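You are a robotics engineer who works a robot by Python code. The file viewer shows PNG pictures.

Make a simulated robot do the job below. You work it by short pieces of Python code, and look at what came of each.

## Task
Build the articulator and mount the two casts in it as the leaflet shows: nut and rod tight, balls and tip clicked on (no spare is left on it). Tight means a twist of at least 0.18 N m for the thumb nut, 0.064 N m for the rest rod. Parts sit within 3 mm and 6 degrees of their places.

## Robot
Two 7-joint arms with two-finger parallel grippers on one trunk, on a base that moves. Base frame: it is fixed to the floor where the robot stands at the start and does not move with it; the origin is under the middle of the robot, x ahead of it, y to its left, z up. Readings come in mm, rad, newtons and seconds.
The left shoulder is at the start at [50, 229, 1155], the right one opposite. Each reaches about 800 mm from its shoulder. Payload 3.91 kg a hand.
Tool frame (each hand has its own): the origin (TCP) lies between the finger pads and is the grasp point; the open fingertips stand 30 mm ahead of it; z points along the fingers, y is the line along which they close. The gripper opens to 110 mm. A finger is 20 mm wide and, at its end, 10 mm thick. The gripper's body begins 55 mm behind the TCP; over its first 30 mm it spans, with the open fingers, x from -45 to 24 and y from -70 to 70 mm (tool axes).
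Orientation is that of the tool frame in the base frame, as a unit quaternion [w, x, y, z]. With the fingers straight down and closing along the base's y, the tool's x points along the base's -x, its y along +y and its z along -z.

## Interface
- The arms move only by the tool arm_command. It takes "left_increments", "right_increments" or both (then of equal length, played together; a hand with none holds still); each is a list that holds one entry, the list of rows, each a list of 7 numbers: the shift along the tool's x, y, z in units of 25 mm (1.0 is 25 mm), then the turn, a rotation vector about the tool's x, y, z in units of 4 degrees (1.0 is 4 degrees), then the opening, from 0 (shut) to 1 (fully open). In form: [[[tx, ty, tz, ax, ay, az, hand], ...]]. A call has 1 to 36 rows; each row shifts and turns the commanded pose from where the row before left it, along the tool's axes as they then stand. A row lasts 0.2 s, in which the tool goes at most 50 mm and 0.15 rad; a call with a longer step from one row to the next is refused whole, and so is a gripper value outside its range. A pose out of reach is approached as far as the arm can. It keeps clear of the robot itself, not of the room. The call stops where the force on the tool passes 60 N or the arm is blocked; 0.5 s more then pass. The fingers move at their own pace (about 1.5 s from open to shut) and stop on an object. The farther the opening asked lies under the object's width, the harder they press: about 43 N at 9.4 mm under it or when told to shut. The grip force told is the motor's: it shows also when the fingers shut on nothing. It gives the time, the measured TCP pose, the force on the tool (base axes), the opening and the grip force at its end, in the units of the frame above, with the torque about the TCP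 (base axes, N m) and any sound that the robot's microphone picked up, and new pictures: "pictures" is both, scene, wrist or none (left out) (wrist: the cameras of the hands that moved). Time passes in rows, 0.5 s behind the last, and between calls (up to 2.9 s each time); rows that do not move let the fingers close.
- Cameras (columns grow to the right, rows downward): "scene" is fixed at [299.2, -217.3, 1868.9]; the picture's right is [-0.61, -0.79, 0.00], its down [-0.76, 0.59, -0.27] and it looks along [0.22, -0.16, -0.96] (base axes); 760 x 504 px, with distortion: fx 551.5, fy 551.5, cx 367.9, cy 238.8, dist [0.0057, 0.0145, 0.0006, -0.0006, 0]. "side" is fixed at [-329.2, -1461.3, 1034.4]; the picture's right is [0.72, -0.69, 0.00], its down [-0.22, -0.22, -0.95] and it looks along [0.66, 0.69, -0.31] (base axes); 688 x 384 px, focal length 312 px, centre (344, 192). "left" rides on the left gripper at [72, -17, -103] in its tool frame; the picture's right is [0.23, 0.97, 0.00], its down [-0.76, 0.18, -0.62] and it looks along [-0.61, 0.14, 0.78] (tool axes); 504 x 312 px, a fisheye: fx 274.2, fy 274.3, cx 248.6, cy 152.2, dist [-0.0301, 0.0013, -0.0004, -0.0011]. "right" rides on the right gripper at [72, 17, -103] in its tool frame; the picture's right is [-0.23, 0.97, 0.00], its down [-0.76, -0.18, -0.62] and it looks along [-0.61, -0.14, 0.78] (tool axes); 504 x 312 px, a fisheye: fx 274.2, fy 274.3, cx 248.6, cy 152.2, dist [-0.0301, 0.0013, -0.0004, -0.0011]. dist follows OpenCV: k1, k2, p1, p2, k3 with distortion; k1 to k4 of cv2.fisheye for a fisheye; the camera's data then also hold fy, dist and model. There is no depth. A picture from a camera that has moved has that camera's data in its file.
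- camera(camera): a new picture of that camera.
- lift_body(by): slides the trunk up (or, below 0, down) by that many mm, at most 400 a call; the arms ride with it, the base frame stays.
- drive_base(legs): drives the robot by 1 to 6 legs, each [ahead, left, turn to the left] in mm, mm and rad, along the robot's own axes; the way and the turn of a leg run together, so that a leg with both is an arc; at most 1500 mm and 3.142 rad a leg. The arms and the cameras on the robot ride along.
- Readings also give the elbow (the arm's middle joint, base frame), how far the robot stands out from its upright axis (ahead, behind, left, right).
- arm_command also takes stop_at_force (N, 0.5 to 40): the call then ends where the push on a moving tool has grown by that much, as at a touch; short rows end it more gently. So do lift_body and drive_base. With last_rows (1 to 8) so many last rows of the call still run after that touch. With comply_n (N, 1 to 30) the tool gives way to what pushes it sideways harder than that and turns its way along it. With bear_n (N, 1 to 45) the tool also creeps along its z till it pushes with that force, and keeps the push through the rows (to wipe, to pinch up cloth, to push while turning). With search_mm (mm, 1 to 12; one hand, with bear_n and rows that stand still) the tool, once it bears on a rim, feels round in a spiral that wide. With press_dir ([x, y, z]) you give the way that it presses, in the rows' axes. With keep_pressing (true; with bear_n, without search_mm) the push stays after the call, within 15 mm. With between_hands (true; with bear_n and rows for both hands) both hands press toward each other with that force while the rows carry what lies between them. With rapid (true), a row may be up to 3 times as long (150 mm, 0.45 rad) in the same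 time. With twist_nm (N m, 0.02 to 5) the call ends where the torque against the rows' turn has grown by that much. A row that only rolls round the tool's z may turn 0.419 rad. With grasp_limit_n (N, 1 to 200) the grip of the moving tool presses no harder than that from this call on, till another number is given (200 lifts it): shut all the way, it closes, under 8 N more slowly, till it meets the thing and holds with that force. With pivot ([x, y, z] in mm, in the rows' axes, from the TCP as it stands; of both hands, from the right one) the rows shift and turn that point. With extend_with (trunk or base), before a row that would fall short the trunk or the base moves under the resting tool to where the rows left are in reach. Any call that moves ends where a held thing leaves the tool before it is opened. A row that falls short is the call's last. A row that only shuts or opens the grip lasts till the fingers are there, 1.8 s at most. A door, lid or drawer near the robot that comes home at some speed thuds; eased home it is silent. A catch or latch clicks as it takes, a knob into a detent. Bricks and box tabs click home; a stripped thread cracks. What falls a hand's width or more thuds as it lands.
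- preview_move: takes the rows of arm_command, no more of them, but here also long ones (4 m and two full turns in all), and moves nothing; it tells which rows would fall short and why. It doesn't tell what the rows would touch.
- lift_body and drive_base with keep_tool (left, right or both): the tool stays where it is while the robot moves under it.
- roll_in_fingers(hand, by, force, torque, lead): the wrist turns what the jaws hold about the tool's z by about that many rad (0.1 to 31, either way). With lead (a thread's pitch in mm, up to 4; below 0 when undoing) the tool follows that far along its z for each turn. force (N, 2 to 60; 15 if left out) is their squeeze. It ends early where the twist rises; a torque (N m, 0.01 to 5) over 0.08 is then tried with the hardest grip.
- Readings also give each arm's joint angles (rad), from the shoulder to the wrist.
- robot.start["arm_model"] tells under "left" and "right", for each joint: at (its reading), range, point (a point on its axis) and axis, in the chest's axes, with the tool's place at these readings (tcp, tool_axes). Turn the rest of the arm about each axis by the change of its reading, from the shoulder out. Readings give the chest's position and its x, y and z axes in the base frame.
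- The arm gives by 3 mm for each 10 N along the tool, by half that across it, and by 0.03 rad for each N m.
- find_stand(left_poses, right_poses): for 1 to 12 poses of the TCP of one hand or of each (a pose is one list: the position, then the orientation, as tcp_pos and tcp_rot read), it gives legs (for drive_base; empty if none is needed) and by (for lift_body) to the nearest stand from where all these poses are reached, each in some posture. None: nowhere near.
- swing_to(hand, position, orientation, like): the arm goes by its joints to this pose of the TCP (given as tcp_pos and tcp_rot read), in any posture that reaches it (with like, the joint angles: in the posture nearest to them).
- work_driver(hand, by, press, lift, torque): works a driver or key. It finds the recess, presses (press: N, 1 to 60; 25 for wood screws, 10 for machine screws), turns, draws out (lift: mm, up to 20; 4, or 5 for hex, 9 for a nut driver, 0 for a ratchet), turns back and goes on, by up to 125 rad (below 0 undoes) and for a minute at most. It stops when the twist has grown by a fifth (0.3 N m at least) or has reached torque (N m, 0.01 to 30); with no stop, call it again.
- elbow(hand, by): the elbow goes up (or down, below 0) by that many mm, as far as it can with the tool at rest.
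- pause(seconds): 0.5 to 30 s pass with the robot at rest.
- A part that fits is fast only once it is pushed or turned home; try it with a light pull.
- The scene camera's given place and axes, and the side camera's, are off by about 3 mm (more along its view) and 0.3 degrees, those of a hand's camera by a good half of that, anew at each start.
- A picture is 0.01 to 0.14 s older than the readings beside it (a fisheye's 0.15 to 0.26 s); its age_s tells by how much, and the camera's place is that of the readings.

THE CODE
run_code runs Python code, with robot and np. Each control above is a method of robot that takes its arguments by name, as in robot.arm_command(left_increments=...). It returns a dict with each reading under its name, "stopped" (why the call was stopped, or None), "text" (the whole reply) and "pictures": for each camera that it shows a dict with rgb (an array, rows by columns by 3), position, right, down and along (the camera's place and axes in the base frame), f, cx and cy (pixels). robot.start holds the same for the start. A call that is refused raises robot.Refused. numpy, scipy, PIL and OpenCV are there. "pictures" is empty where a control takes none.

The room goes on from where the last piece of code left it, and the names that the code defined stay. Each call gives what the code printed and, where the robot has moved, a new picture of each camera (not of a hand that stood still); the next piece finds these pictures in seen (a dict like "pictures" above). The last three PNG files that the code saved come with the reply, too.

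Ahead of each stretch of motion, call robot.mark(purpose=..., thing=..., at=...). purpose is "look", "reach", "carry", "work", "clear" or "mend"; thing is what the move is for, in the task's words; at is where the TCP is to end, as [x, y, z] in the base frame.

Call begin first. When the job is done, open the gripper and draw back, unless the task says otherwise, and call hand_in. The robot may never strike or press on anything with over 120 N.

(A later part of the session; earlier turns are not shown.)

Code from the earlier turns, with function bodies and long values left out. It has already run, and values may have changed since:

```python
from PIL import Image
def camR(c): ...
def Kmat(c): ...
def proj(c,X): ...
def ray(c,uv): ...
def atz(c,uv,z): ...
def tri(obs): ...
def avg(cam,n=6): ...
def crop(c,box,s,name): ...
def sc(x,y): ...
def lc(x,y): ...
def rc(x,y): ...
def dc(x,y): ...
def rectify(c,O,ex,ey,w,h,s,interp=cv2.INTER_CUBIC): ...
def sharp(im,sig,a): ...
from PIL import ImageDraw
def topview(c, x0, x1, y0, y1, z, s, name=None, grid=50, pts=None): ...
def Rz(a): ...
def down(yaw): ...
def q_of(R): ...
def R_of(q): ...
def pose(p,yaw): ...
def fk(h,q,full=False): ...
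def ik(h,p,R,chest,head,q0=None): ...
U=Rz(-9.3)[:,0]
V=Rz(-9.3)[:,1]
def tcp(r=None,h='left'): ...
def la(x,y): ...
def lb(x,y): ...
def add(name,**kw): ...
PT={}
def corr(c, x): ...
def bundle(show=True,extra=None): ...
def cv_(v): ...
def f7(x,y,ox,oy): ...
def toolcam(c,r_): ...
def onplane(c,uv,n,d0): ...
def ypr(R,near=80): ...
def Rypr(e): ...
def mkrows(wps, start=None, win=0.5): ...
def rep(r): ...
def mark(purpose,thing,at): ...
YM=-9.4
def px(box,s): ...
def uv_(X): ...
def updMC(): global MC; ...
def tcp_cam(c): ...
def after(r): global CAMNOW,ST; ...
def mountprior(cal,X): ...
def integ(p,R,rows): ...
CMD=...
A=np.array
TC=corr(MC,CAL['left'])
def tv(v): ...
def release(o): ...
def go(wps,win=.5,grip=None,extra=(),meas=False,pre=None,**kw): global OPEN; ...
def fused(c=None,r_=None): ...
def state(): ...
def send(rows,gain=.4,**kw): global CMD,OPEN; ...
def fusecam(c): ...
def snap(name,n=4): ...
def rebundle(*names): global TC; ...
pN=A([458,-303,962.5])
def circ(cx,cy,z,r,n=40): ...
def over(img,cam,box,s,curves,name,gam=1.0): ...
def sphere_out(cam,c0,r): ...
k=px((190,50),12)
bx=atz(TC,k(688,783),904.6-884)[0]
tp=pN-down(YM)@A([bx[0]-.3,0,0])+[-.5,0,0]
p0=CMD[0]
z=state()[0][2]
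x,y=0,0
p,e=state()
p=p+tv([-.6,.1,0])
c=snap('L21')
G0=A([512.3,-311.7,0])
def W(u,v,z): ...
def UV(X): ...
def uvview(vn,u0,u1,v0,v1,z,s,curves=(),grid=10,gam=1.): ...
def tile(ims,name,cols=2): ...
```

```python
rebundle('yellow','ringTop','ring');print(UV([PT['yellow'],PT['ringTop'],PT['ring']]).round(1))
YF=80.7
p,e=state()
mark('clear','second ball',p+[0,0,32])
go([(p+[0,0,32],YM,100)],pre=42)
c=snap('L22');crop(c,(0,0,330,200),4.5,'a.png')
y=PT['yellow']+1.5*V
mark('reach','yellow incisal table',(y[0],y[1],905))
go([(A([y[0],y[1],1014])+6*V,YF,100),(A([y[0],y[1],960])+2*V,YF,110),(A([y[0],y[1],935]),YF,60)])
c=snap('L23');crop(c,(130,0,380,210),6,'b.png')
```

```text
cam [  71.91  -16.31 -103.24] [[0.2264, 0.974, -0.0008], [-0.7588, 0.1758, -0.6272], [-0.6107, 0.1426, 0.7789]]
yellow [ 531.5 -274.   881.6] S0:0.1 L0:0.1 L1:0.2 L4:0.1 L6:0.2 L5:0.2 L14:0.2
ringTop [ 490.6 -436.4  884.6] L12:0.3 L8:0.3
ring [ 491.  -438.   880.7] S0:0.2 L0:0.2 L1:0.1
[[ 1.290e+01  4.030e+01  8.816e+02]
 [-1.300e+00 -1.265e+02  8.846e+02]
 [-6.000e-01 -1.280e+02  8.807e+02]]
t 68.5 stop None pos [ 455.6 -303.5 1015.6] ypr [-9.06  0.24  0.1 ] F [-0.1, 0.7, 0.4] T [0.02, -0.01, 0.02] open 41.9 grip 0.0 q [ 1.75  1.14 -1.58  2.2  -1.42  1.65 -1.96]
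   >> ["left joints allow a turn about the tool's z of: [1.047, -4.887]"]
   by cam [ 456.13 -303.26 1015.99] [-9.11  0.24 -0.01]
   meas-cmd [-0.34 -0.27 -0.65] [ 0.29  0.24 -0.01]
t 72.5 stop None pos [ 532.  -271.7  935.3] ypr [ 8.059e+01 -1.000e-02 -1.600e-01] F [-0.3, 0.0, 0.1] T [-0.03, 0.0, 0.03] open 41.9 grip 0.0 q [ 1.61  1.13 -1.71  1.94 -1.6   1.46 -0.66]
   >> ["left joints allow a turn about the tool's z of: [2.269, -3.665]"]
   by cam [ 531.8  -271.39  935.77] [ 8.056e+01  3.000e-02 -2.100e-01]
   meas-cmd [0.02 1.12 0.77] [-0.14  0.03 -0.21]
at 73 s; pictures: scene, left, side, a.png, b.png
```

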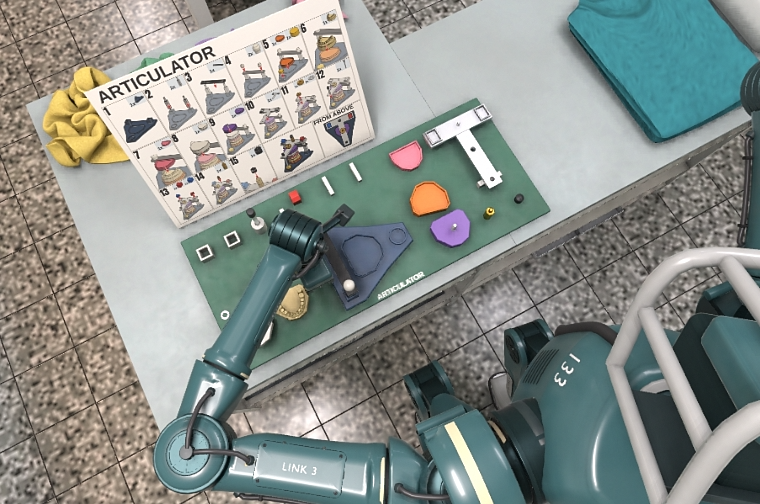

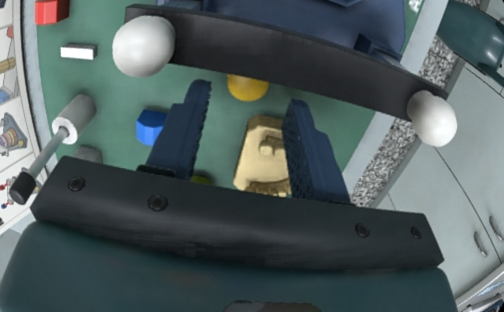

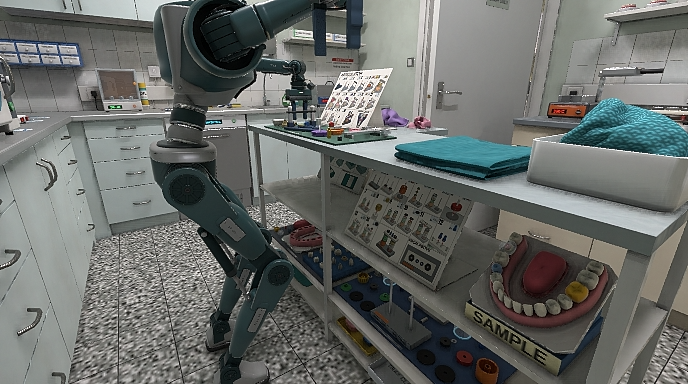

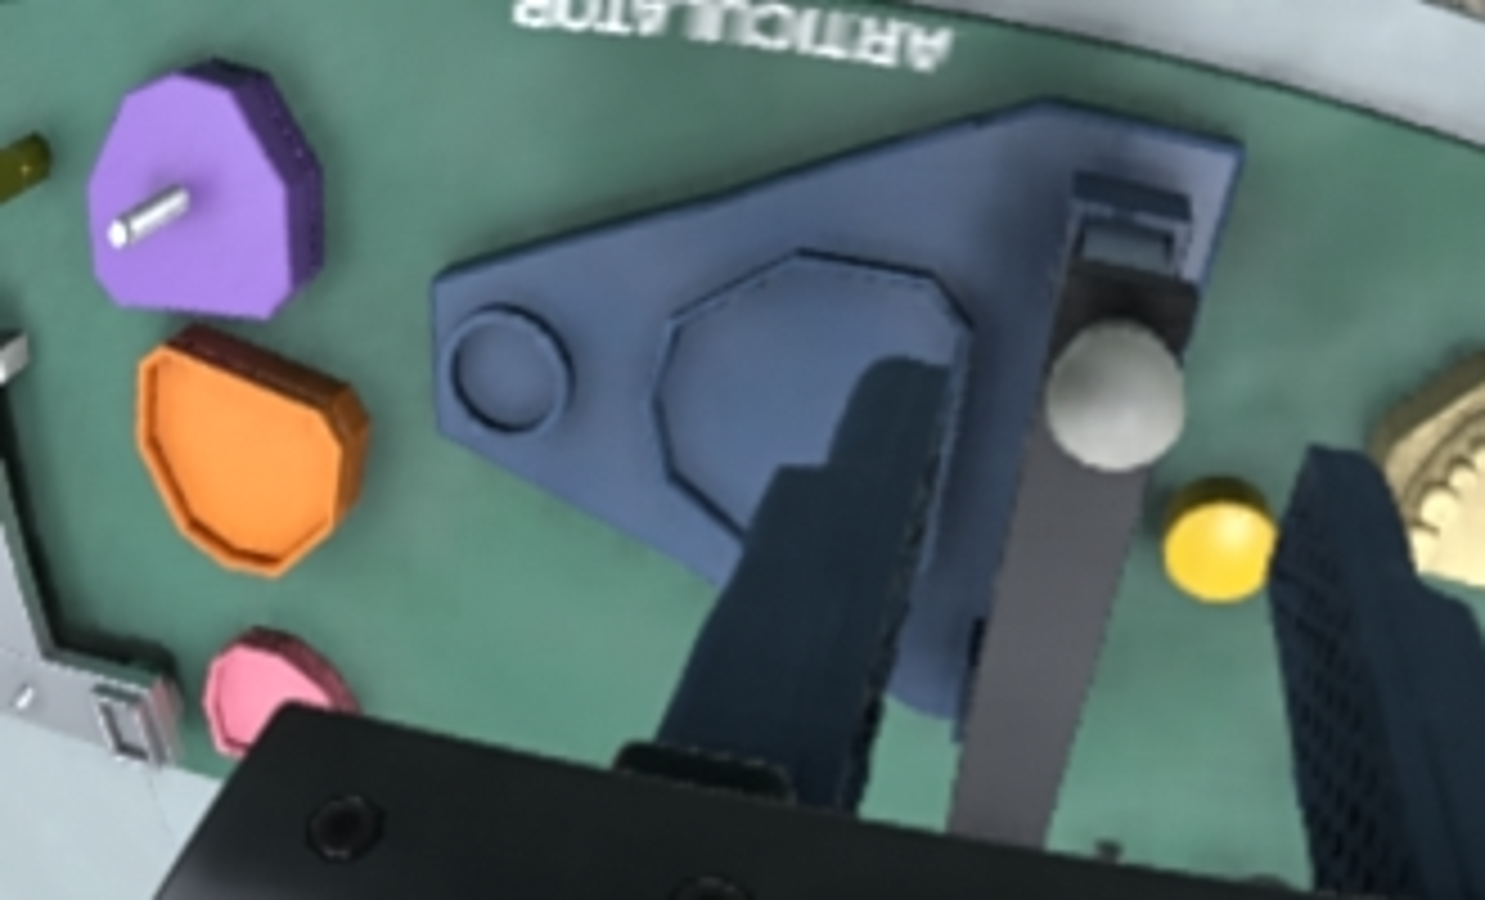

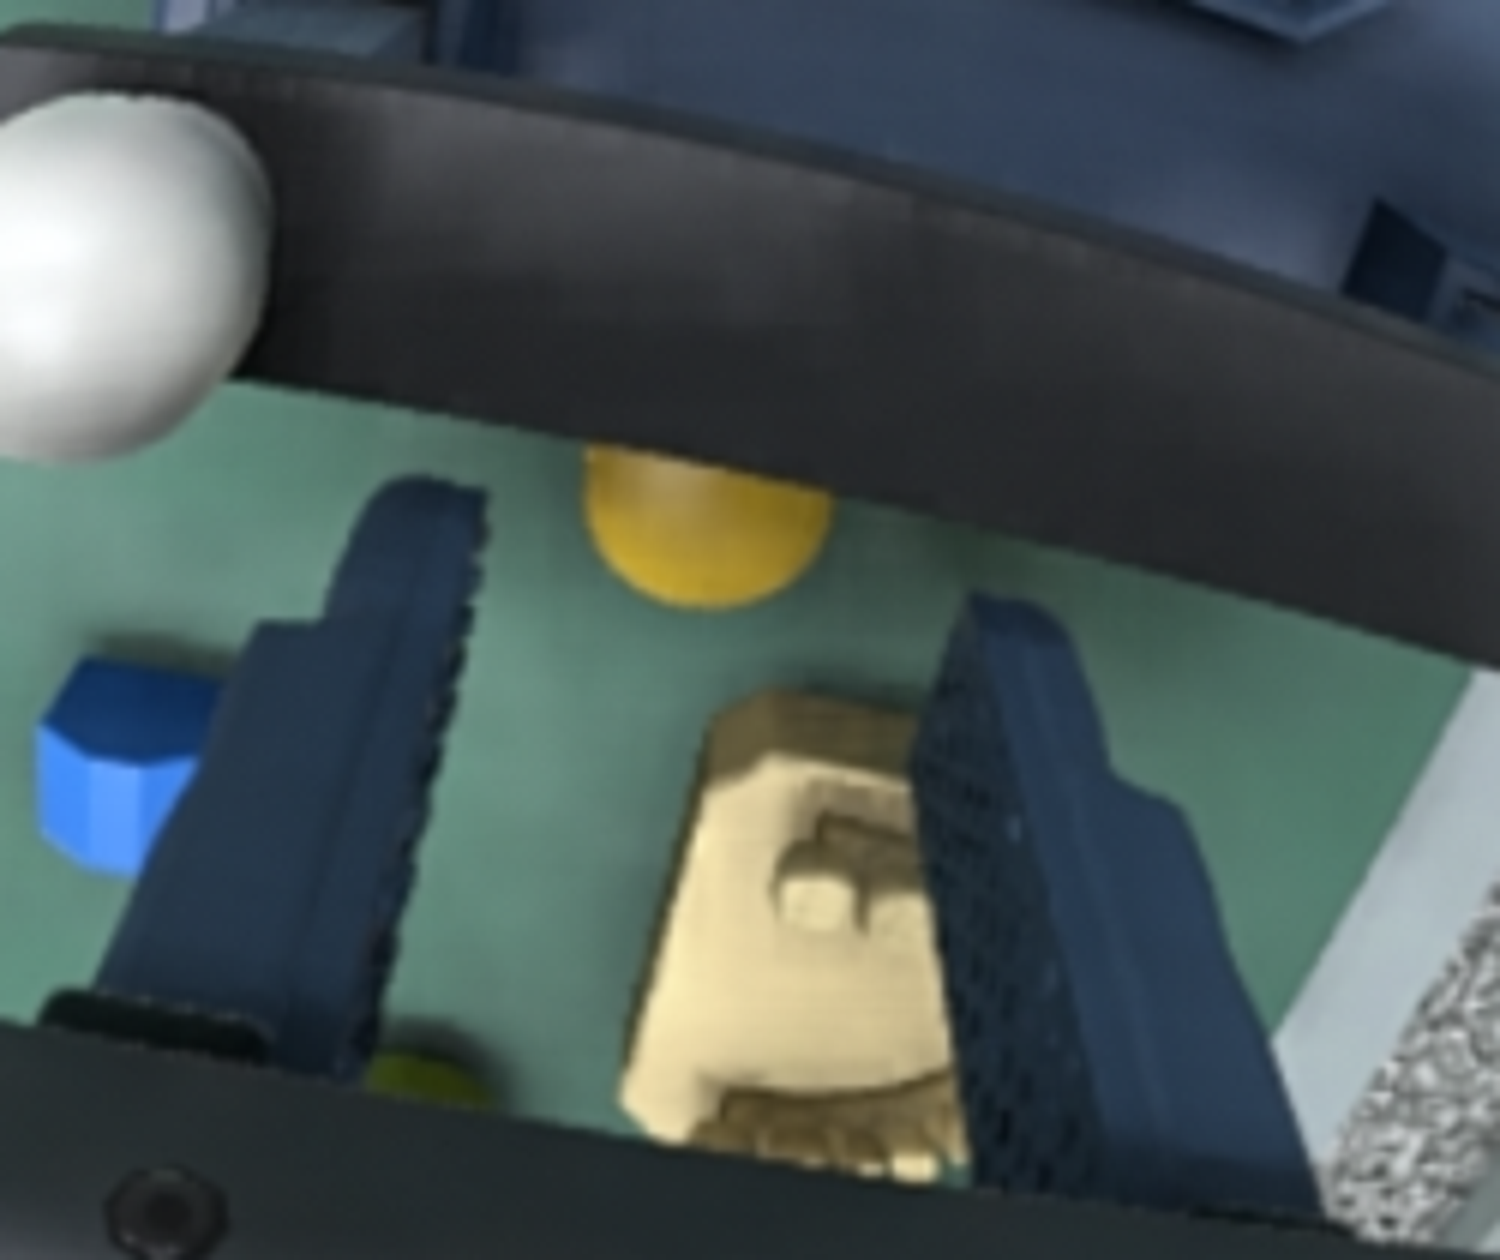

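```python
k=px((130,0),6);print(atz(TC,[k(586,490),k(834,500),k(700,608)],935.5-882))
y=PT['yellow']+1.2*V
go([(A([y[0],y[1],904.5]),YF,25)],grip=0,stop_at_force=6)
c=snap('L24');crop(c,(130,0,380,210),6,'b.png')
```

```text
[[  1.10031358 -13.33059236  53.5       ]
 [  5.77523502  11.97815304  53.5       ]
 [ -9.98287468   1.30250282  53.5       ]]
t 75.3 stop None pos [ 532.3 -274.   905.2] ypr [ 8.059e+01 -1.000e-02 -1.600e-01] F [0.6, -0.1, -0.5] T [-0.02, 0.0, -0.03] open 24.1 grip 42.9 q [ 1.55  1.12 -1.73  1.92 -1.65  1.4  -0.65]
   >> ["left joints allow a turn about the tool's z of: [2.269, -3.665]"]
   by cam [ 532.24 -273.18  905.5 ] [ 8.062e+01  4.000e-02 -1.800e-01]
   meas-cmd [ 0.5  -0.38  1.  ] [-0.08  0.04 -0.18]
at 75 s; pictures: scene, left, side, b.png
```

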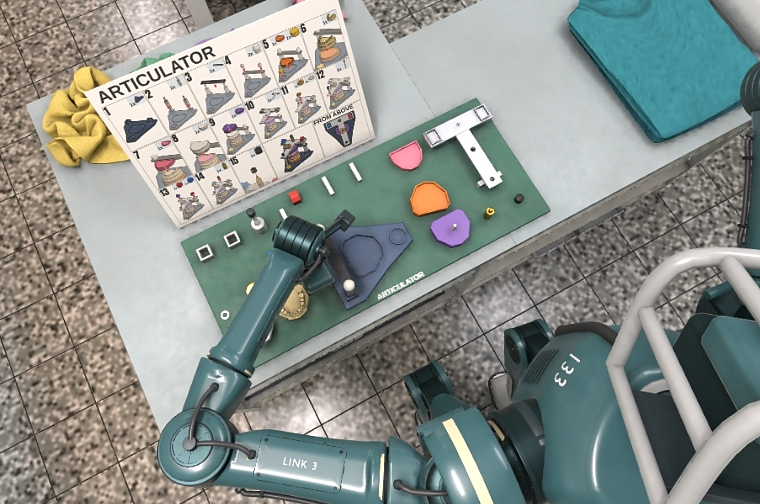

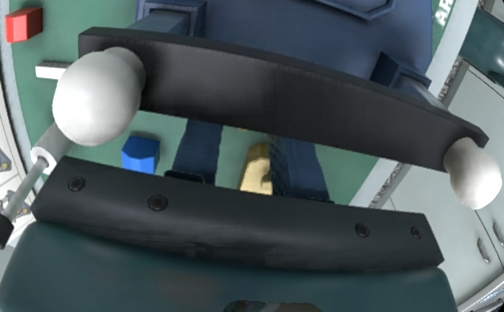

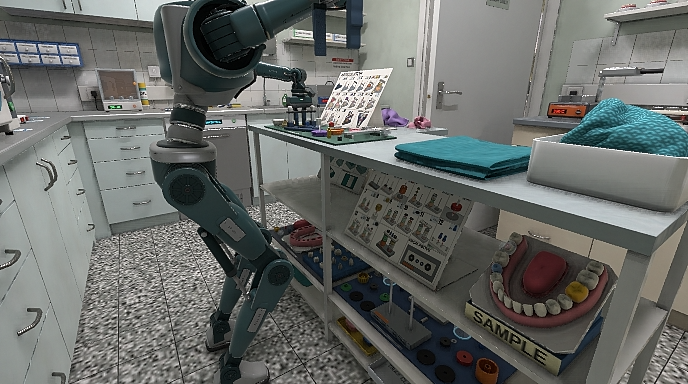

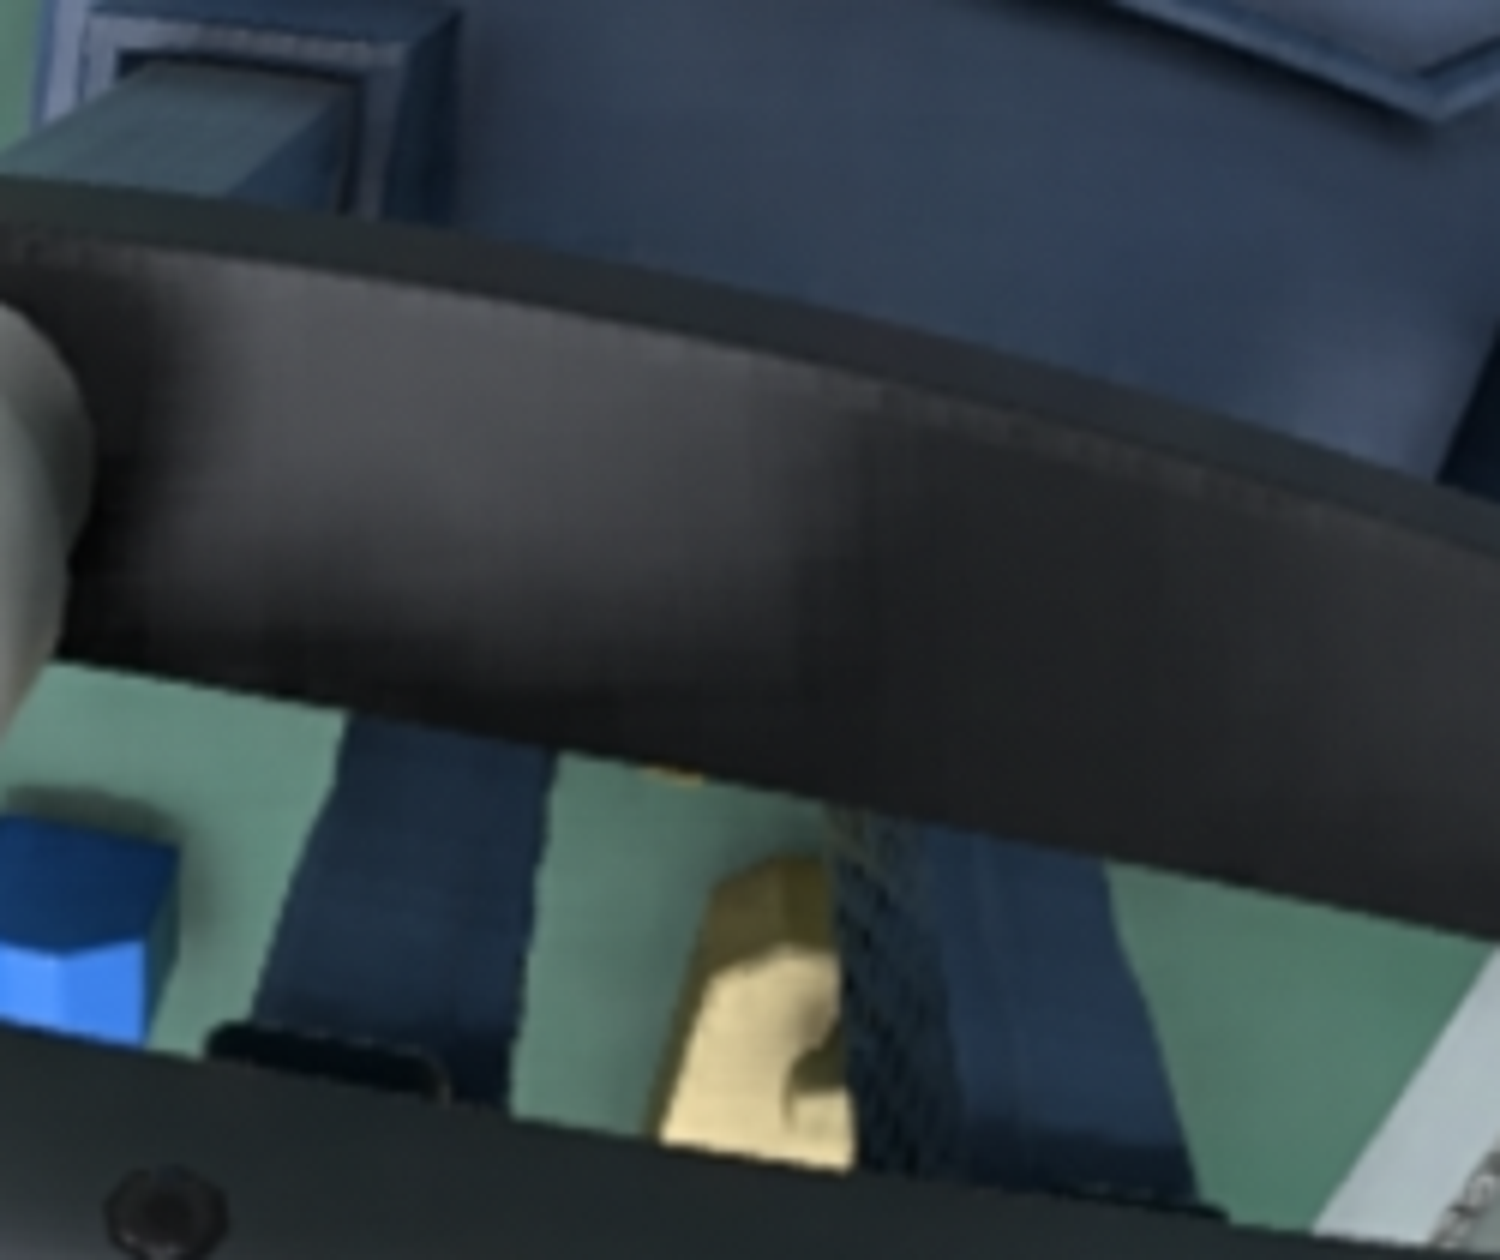

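```python
tp=W(-.7,-127.2+2,0)
mark('carry','yellow incisal table',(tp[0],tp[1],919))
p0=CMD[0]
go([(p0+[0,0,118]+3*V,YF,130),(W(3,-60,1020),YF,170),(A([tp[0],tp[1],965]),YF,150),(A([tp[0],tp[1],927]),YF,70)])
c=snap('L25');z=state()[0][2];print(z)
over(c,TC,(200,45,300,145),13,[circ(2,0,23.4,13),circ(2,0,37.4,13),circ(2,0,z-885,14),circ(2,0,z-885,16.5)],'a.png',gam=.7)
```

```text
t 78.9 stop None pos [ 492.2 -435.5  927. ] ypr [ 8.059e+01 -1.000e-02 -1.600e-01] F [-0.3, -0.1, 0.3] T [0.01, -0.03, 0.0] open 23.8 grip 43.0 q [ 1.58  0.66 -1.72  1.89 -1.61  1.44 -0.24]
   >> ["left joints allow a turn about the tool's z of: [2.618, -3.142]"]
   by cam [ 491.4  -435.58  926.99] [ 8.061e+01  1.000e-02 -1.800e-01]
   meas-cmd [ 0.02 -0.44 -0.01] [-0.09  0.01 -0.18]
926.9870154265766
at 79 s; pictures: scene, left, side, a.png
```

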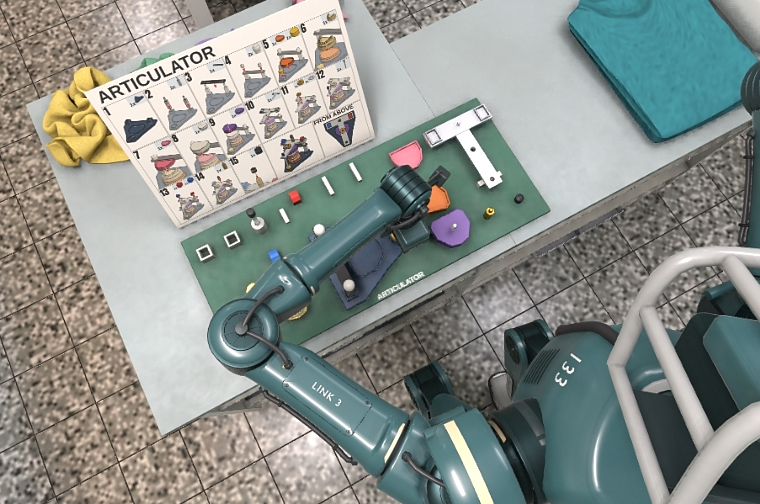

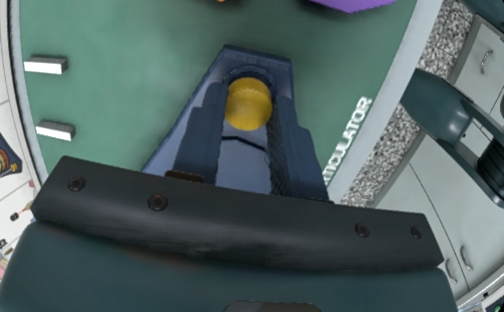

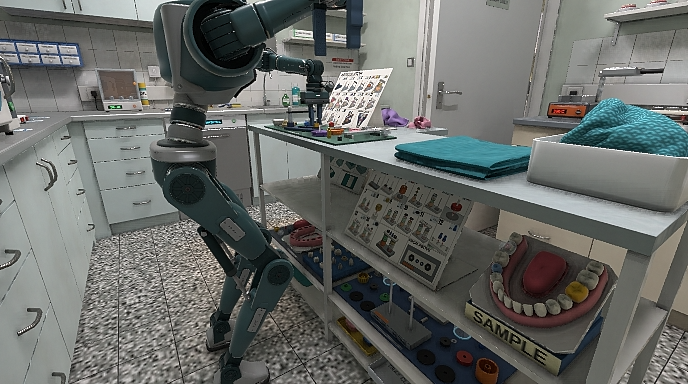

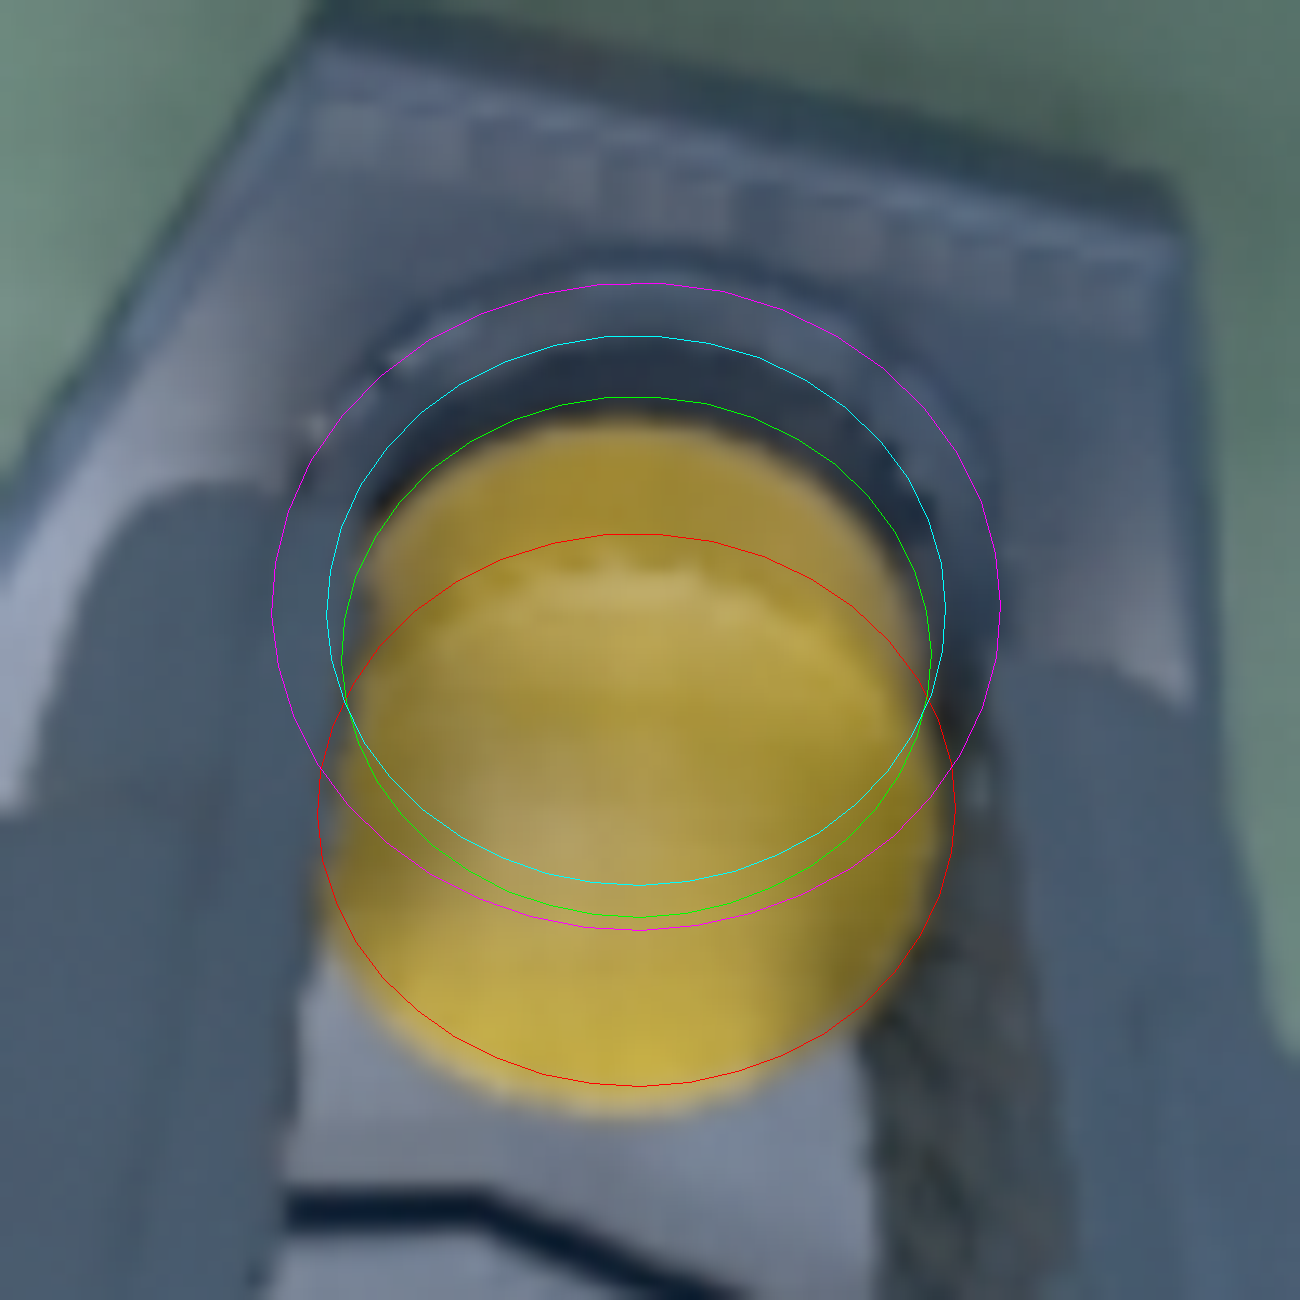

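```python
p,e=state();p=p+tv([1.2,.6,0])
go([(A([p[0],p[1],923.5]),e,10),(A([p[0],p[1],914]),e,14)],meas=True,stop_at_force=4)
c=snap('L26');z=state()[0][2];print(z)
over(c,TC,(200,45,300,145),10,[circ(.7,-.3,z-885,14)],'a.png',gam=.7)
```

```text
t 80.8 stop stopped in row 7 (left hand): the force on the tool changed by as much as was asked; the commanded pose now lies on the row's line, as far along as the tool got pos [ 492.1 -437.8  919.6] ypr [ 8.059e+01 -1.000e-02 -1.600e-01] F [-0.2, -0.5, 1.3] T [0.01, -0.01, 0.01] open 23.8 grip 43.2 q [ 1.57  0.66 -1.72  1.89 -1.62  1.42 -0.23]
   >> ["left joints allow a turn about the tool's z of: [2.618, -3.142]", "stopped in row 7 (left hand): the force on the tool changed by as much as was asked; the commanded pose now lies on the row's line, as far along as the tool got"]
   by cam [ 490.9  -436.67  919.58] [80.58  0.1  -0.21]
919.5793145601258
at 81 s; pictures: scene, left, side, a.png
```

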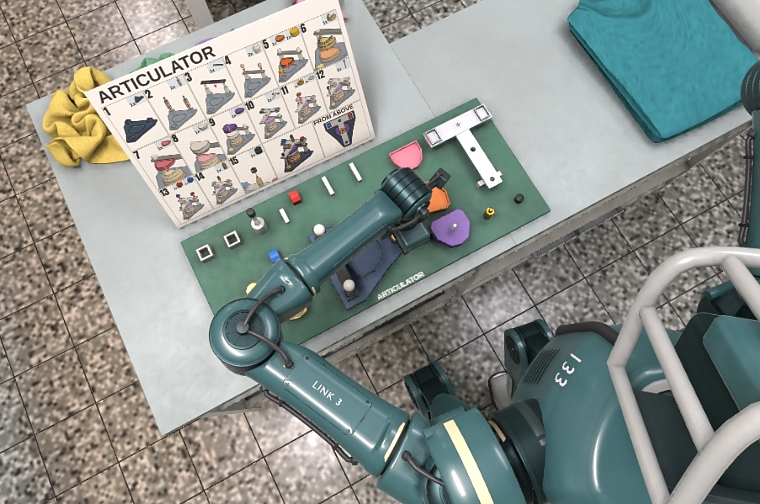

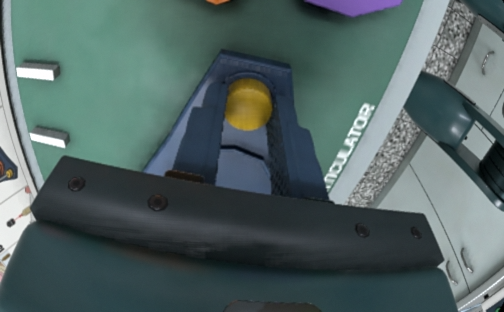

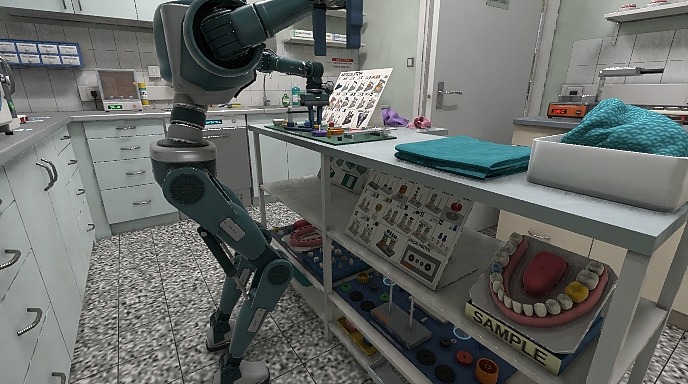

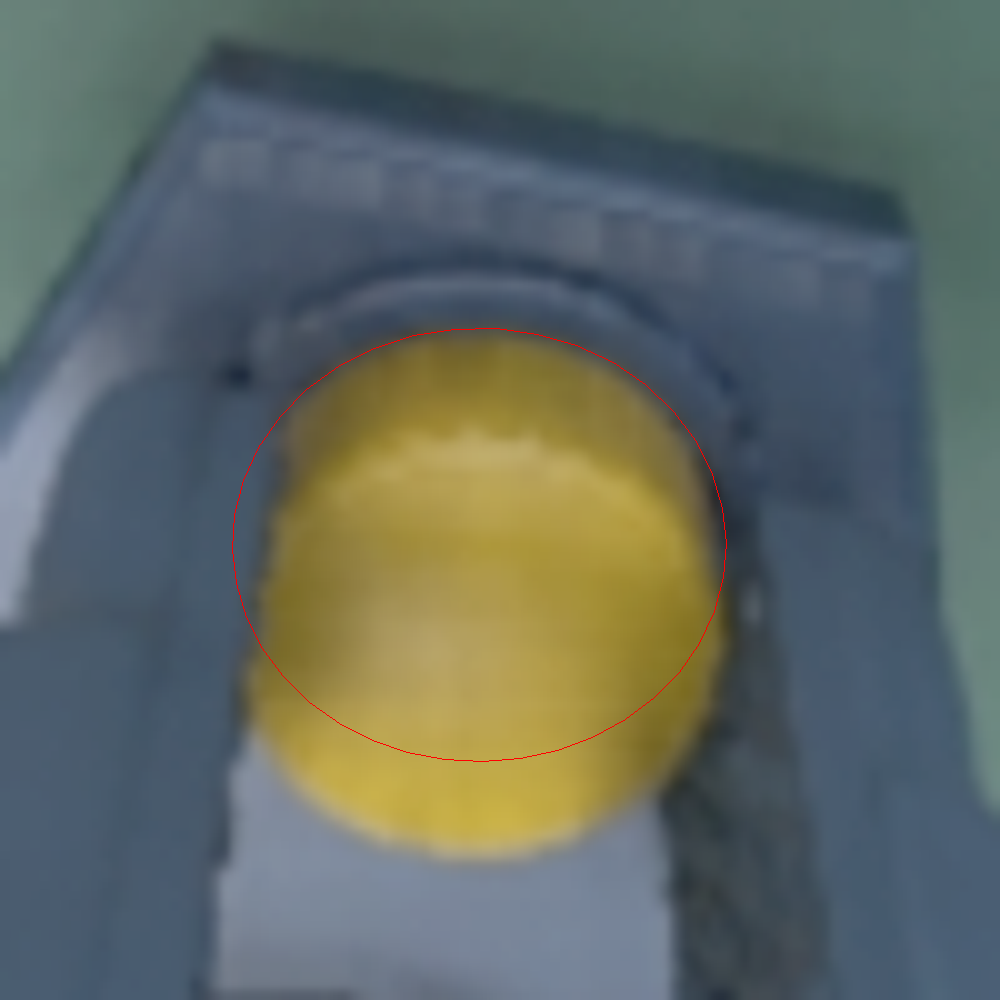

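```python
p,e=state();g=W(33.3,-215.2,906)
mark('clear','yellow incisal table',p+[0,0,35])
go([(p+[0,0,35],YF,100)],pre=45)
c=snap('L27');crop(c,(170,20,330,160),7,'a.png')
mark('reach','orange lower plate',g)
go([(g+[0,0,48],157,120,87),(g,157,70)],grip=0)
c=snap('L28');crop(c,(130,0,380,210),6,'b.png')
```

```text
t 82.6 stop None pos [ 490.7 -436.8  952.2] ypr [81.08 -0.3   0.35] F [0.3, -0.8, -0.8] T [0.01, -0.02, 0.0] open 44.8 grip 0.0 q [ 1.62  0.66 -1.68  1.89 -1.55  1.49 -0.23]
   >> ["left joints allow a turn about the tool's z of: [2.618, -3.142]"]
   by cam [ 490.33 -435.44  952.83] [81.04 -0.2   0.32]
   meas-cmd [-0.57  1.23 -1.75] [ 0.34 -0.2   0.32]
t 87.1 stop None pos [ 510.5 -529.3  906.3] ypr [ 1.5704e+02 -5.0000e-02 -2.2000e-01] F [0.7, 0.0, 0.7] T [0.02, 0.03, 0.02] open 70.4 grip 42.6 q [ 1.54  0.34 -1.72  1.56 -1.6   1.41  1.09]
   >> ["left joints allow a turn about the tool's z of: [4.014, -1.92]"]
   by cam [ 509.43 -529.56  905.78] [ 1.5703e+02 -1.4000e-01 -1.8000e-01]
   meas-cmd [-0.95 -0.11 -0.22] [ 0.03 -0.14 -0.18]
at 87 s; pictures: scene, left, side, a.png, b.png
```

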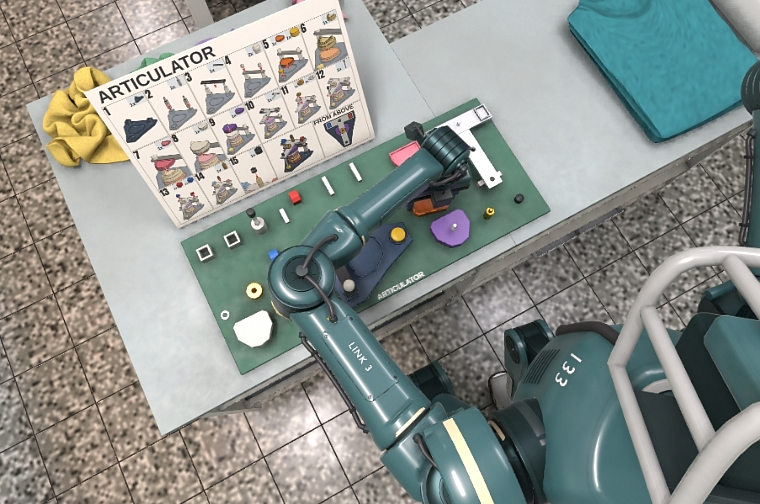

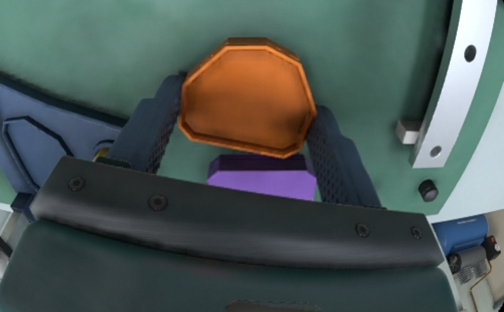

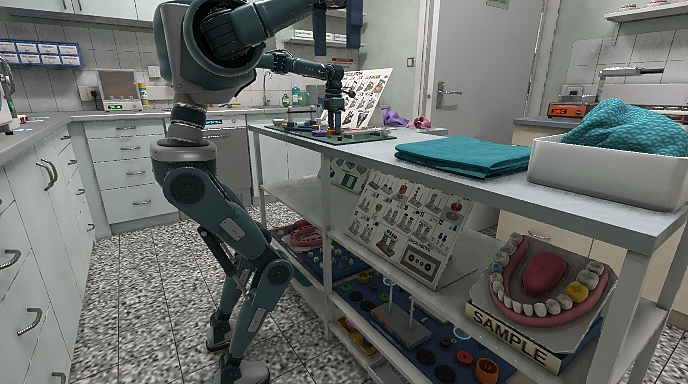

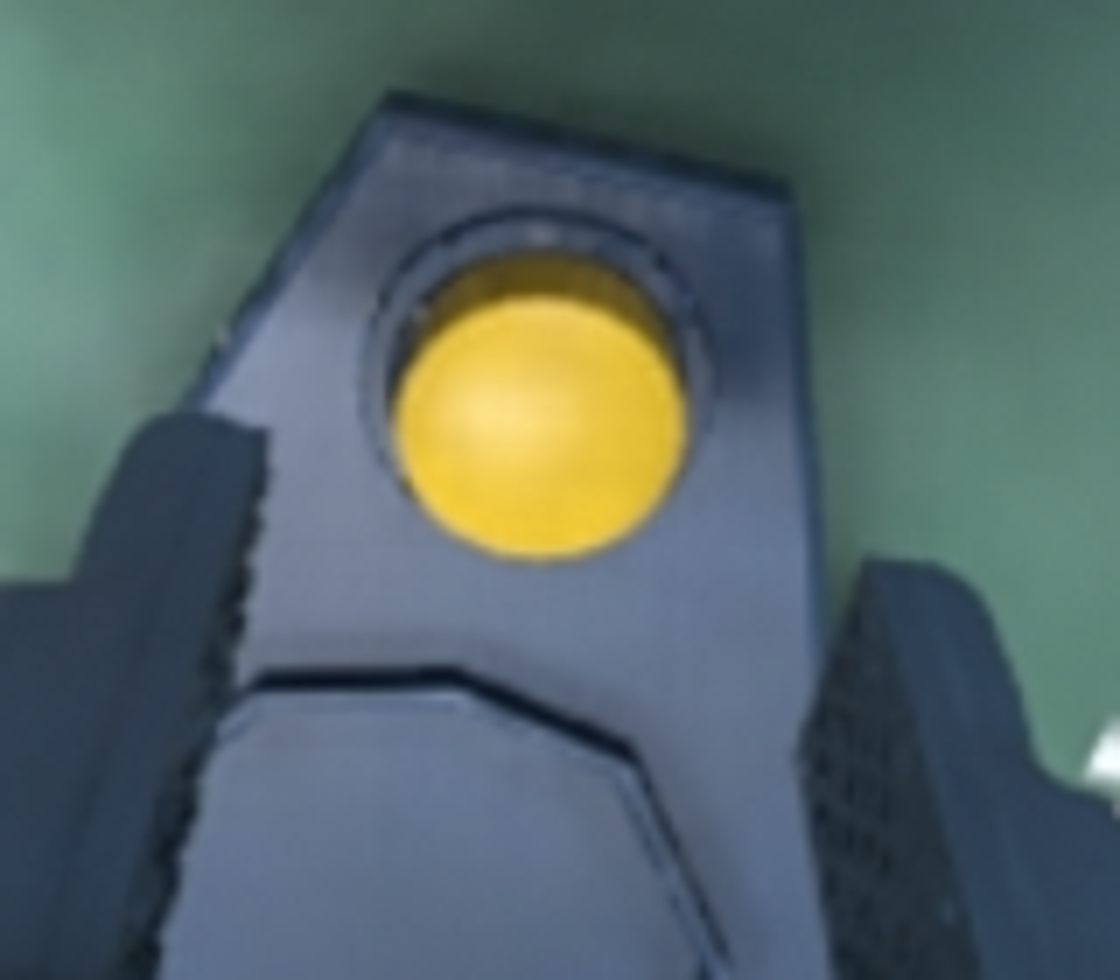

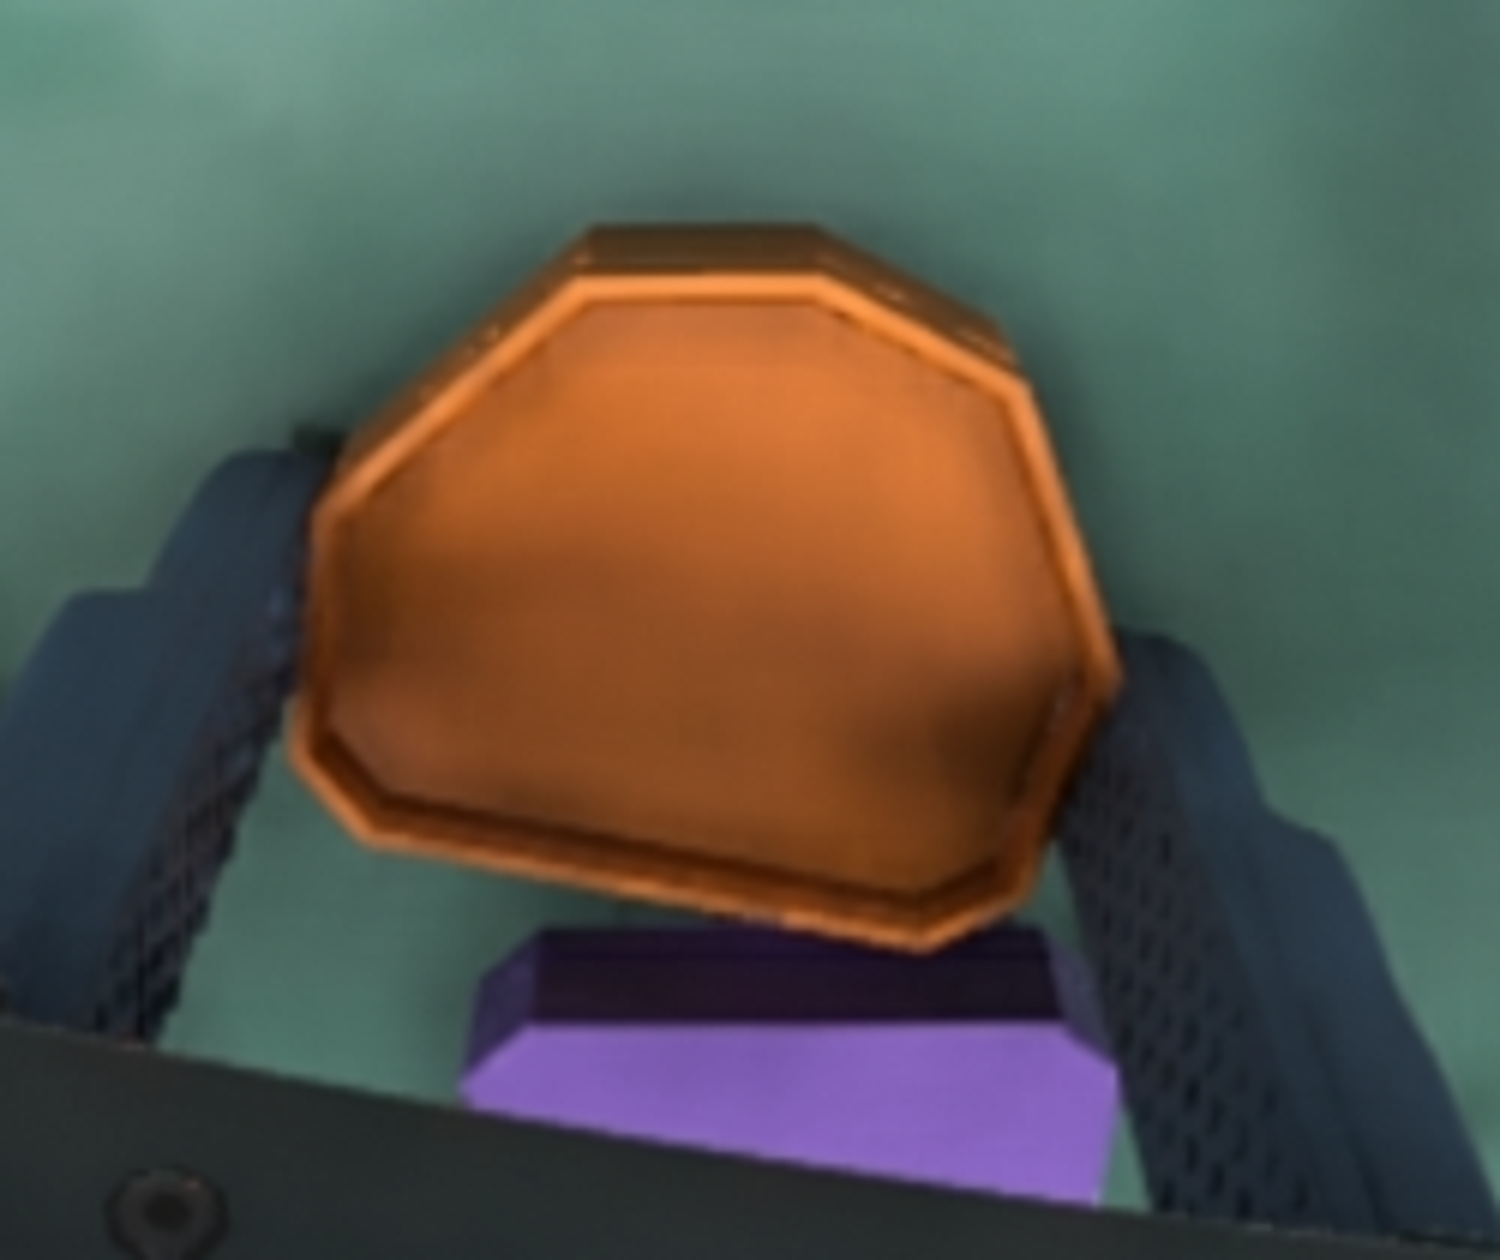

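```python
k=px((130,0),6)
top=[k(*a) for a in [(820,274),(1030,380),(1124,680),(1030,895),(925,955),(368,843),(290,757),(315,518),(578,279)]]
print(atz(TC,top,22).round(1));print('bottom',atz(TC,[k(817,224),k(1003,328),k(594,228)],38).round(1))
inner=[k(*a) for a in [(815,300),(1005,395),(1090,680),(590,303),(345,520)]];print(atz(TC,inner,22).round(1))
print('floor',atz(TC,[k(915,895),k(1000,852),k(395,792),k(330,722)],26).round(1))
crop(c,(370,0,504,220),6,'a.png')
```

```text
[[ 38.    0.1  22. ]
 [ 33.6  18.9  22. ]
 [  8.6  36.4  22. ]
 [-16.8  36.2  22. ]
 [-26.4  28.4  22. ]
 [-25.1 -27.7  22. ]
 [-16.7 -36.1  22. ]
 [  8.3 -36.2  22. ]
 [ 33.4 -18.1  22. ]]
bottom [[ 38.1   0.8  38. ]
 [ 32.9  19.5  38. ]
 [ 33.4 -17.9  38. ]]
[[ 35.8   0.3  22. ]
 [ 31.8  17.3  22. ]
 [  7.8  33.4  22. ]
 [ 31.6 -16.8  22. ]
 [  8.5 -33.6  22. ]]
floor [[-22.3  26.4  26. ]
 [-15.2  33.1  26. ]
 [-21.5 -26.1  26. ]
 [-14.8 -33.2  26. ]]
at 87 s; pictures: a.png
```

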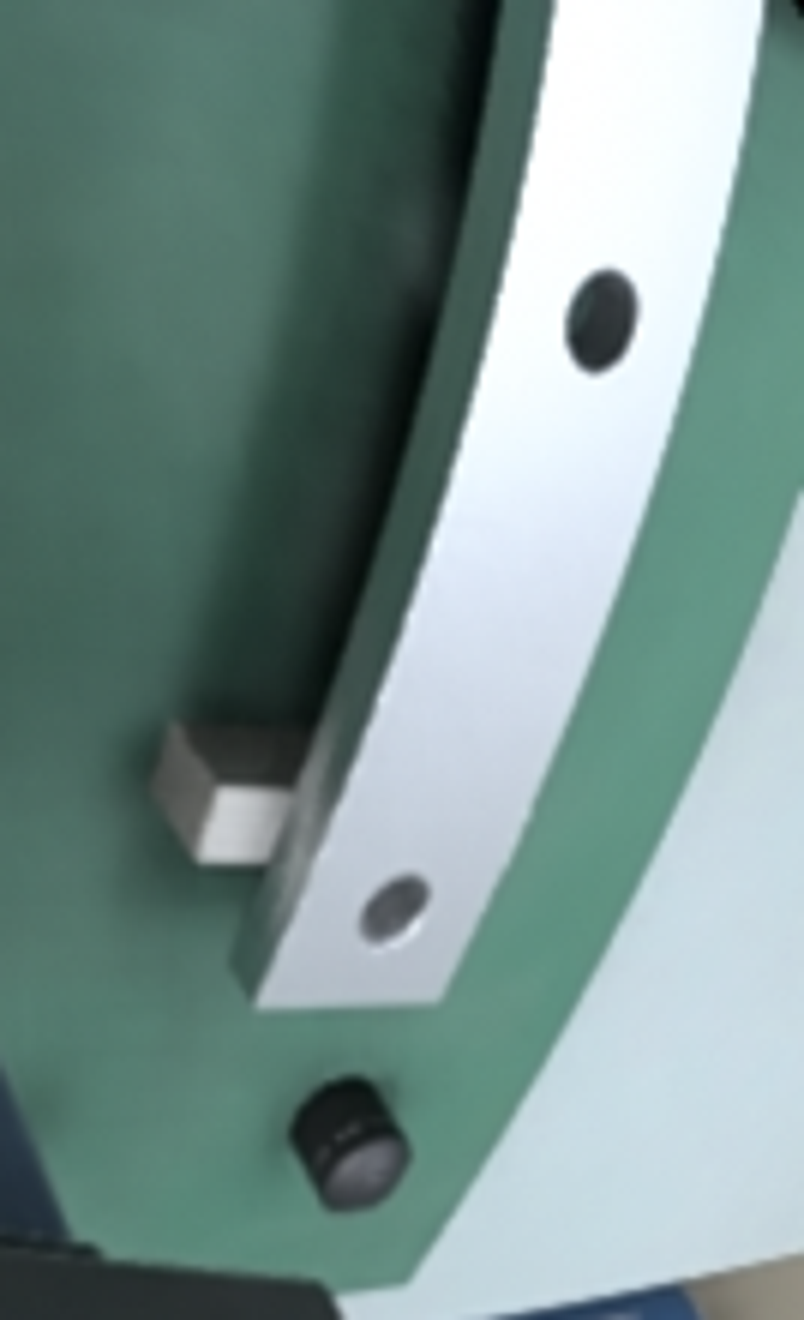

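```python
k=px((370,0),6);add('armH2',L28=k(602,320));add('armH1',L28=k(395,909));add('mNR',L28=k(409,1282))
def poly(pts,z,dx=0,dy=0,rot=0):
    P_=A(pts,float);P_=np.r_[P_,P_[:1]]@Rz(rot)[:2,:2].T;return np.c_[P_[:,0]+dx,P_[:,1]+dy,np.full(len(P_),float(z))]
def sym(h): return [(x,y) for x,y in h]+[(x,-y) for x,y in h[::-1] if y]
PLATE=sym([(31.7,0),(27.1,18.5),(2.2,35.7),(-23,35.7),(-31.5,27.5)])
def offs(P_,d):
    P_=A(P_,float);o=[]
    for i in range(len(P_)):
        a,b,c_=P_[i-1],P_[i],P_[(i+1)%len(P_)];n1=A([(b-a)[1],-(b-a)[0]]);n2=A([(c_-b)[1],-(c_-b)[0]]);n1/=np.linalg.norm(n1);n2/=np.linalg.norm(n2)
        o.append(b+d*(n1+n2)/(1+n1@n2))
    return A(o)
tp=W(-.2,-51.5,927)
mark('carry','orange lower plate',W(-.2,-51.5,920))
p0=CMD[0]
go([(p0+[0,0,42],157,80),(W(3,-75,952),YF,120),(tp+[0,0,14],YF,70),(tp,YF,40)])
c=snap('L29');z=state()[0][2];print(z)
over(c,TC,(160,15,340,165),8,[poly(PLATE,38,6.3),poly(offs(PLATE,1),z-885,6.3),poly(offs(PLATE,3.5),z-885,6.3)],'a.png',gam=.7)
```

```text
t 91.3 stop None pos [ 504.  -362.4  927.8] ypr [81.08  0.1   0.24] F [0.6, 0.7, -1.7] T [-0.02, -0.02, 0.0] open 70.4 grip 42.8 q [ 1.61  0.89 -1.73  1.97 -1.6   1.44 -0.38]
   >> ["left joints allow a turn about the tool's z of: [2.618, -3.316]"]
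   by cam [ 503.45 -361.88  928.08] [8.099e+01 7.000e-02 1.100e-01]
   meas-cmd [-0.33  0.61  1.08] [0.29 0.07 0.11]
928.081443648919
at 91 s; pictures: scene, left, side, a.png
```

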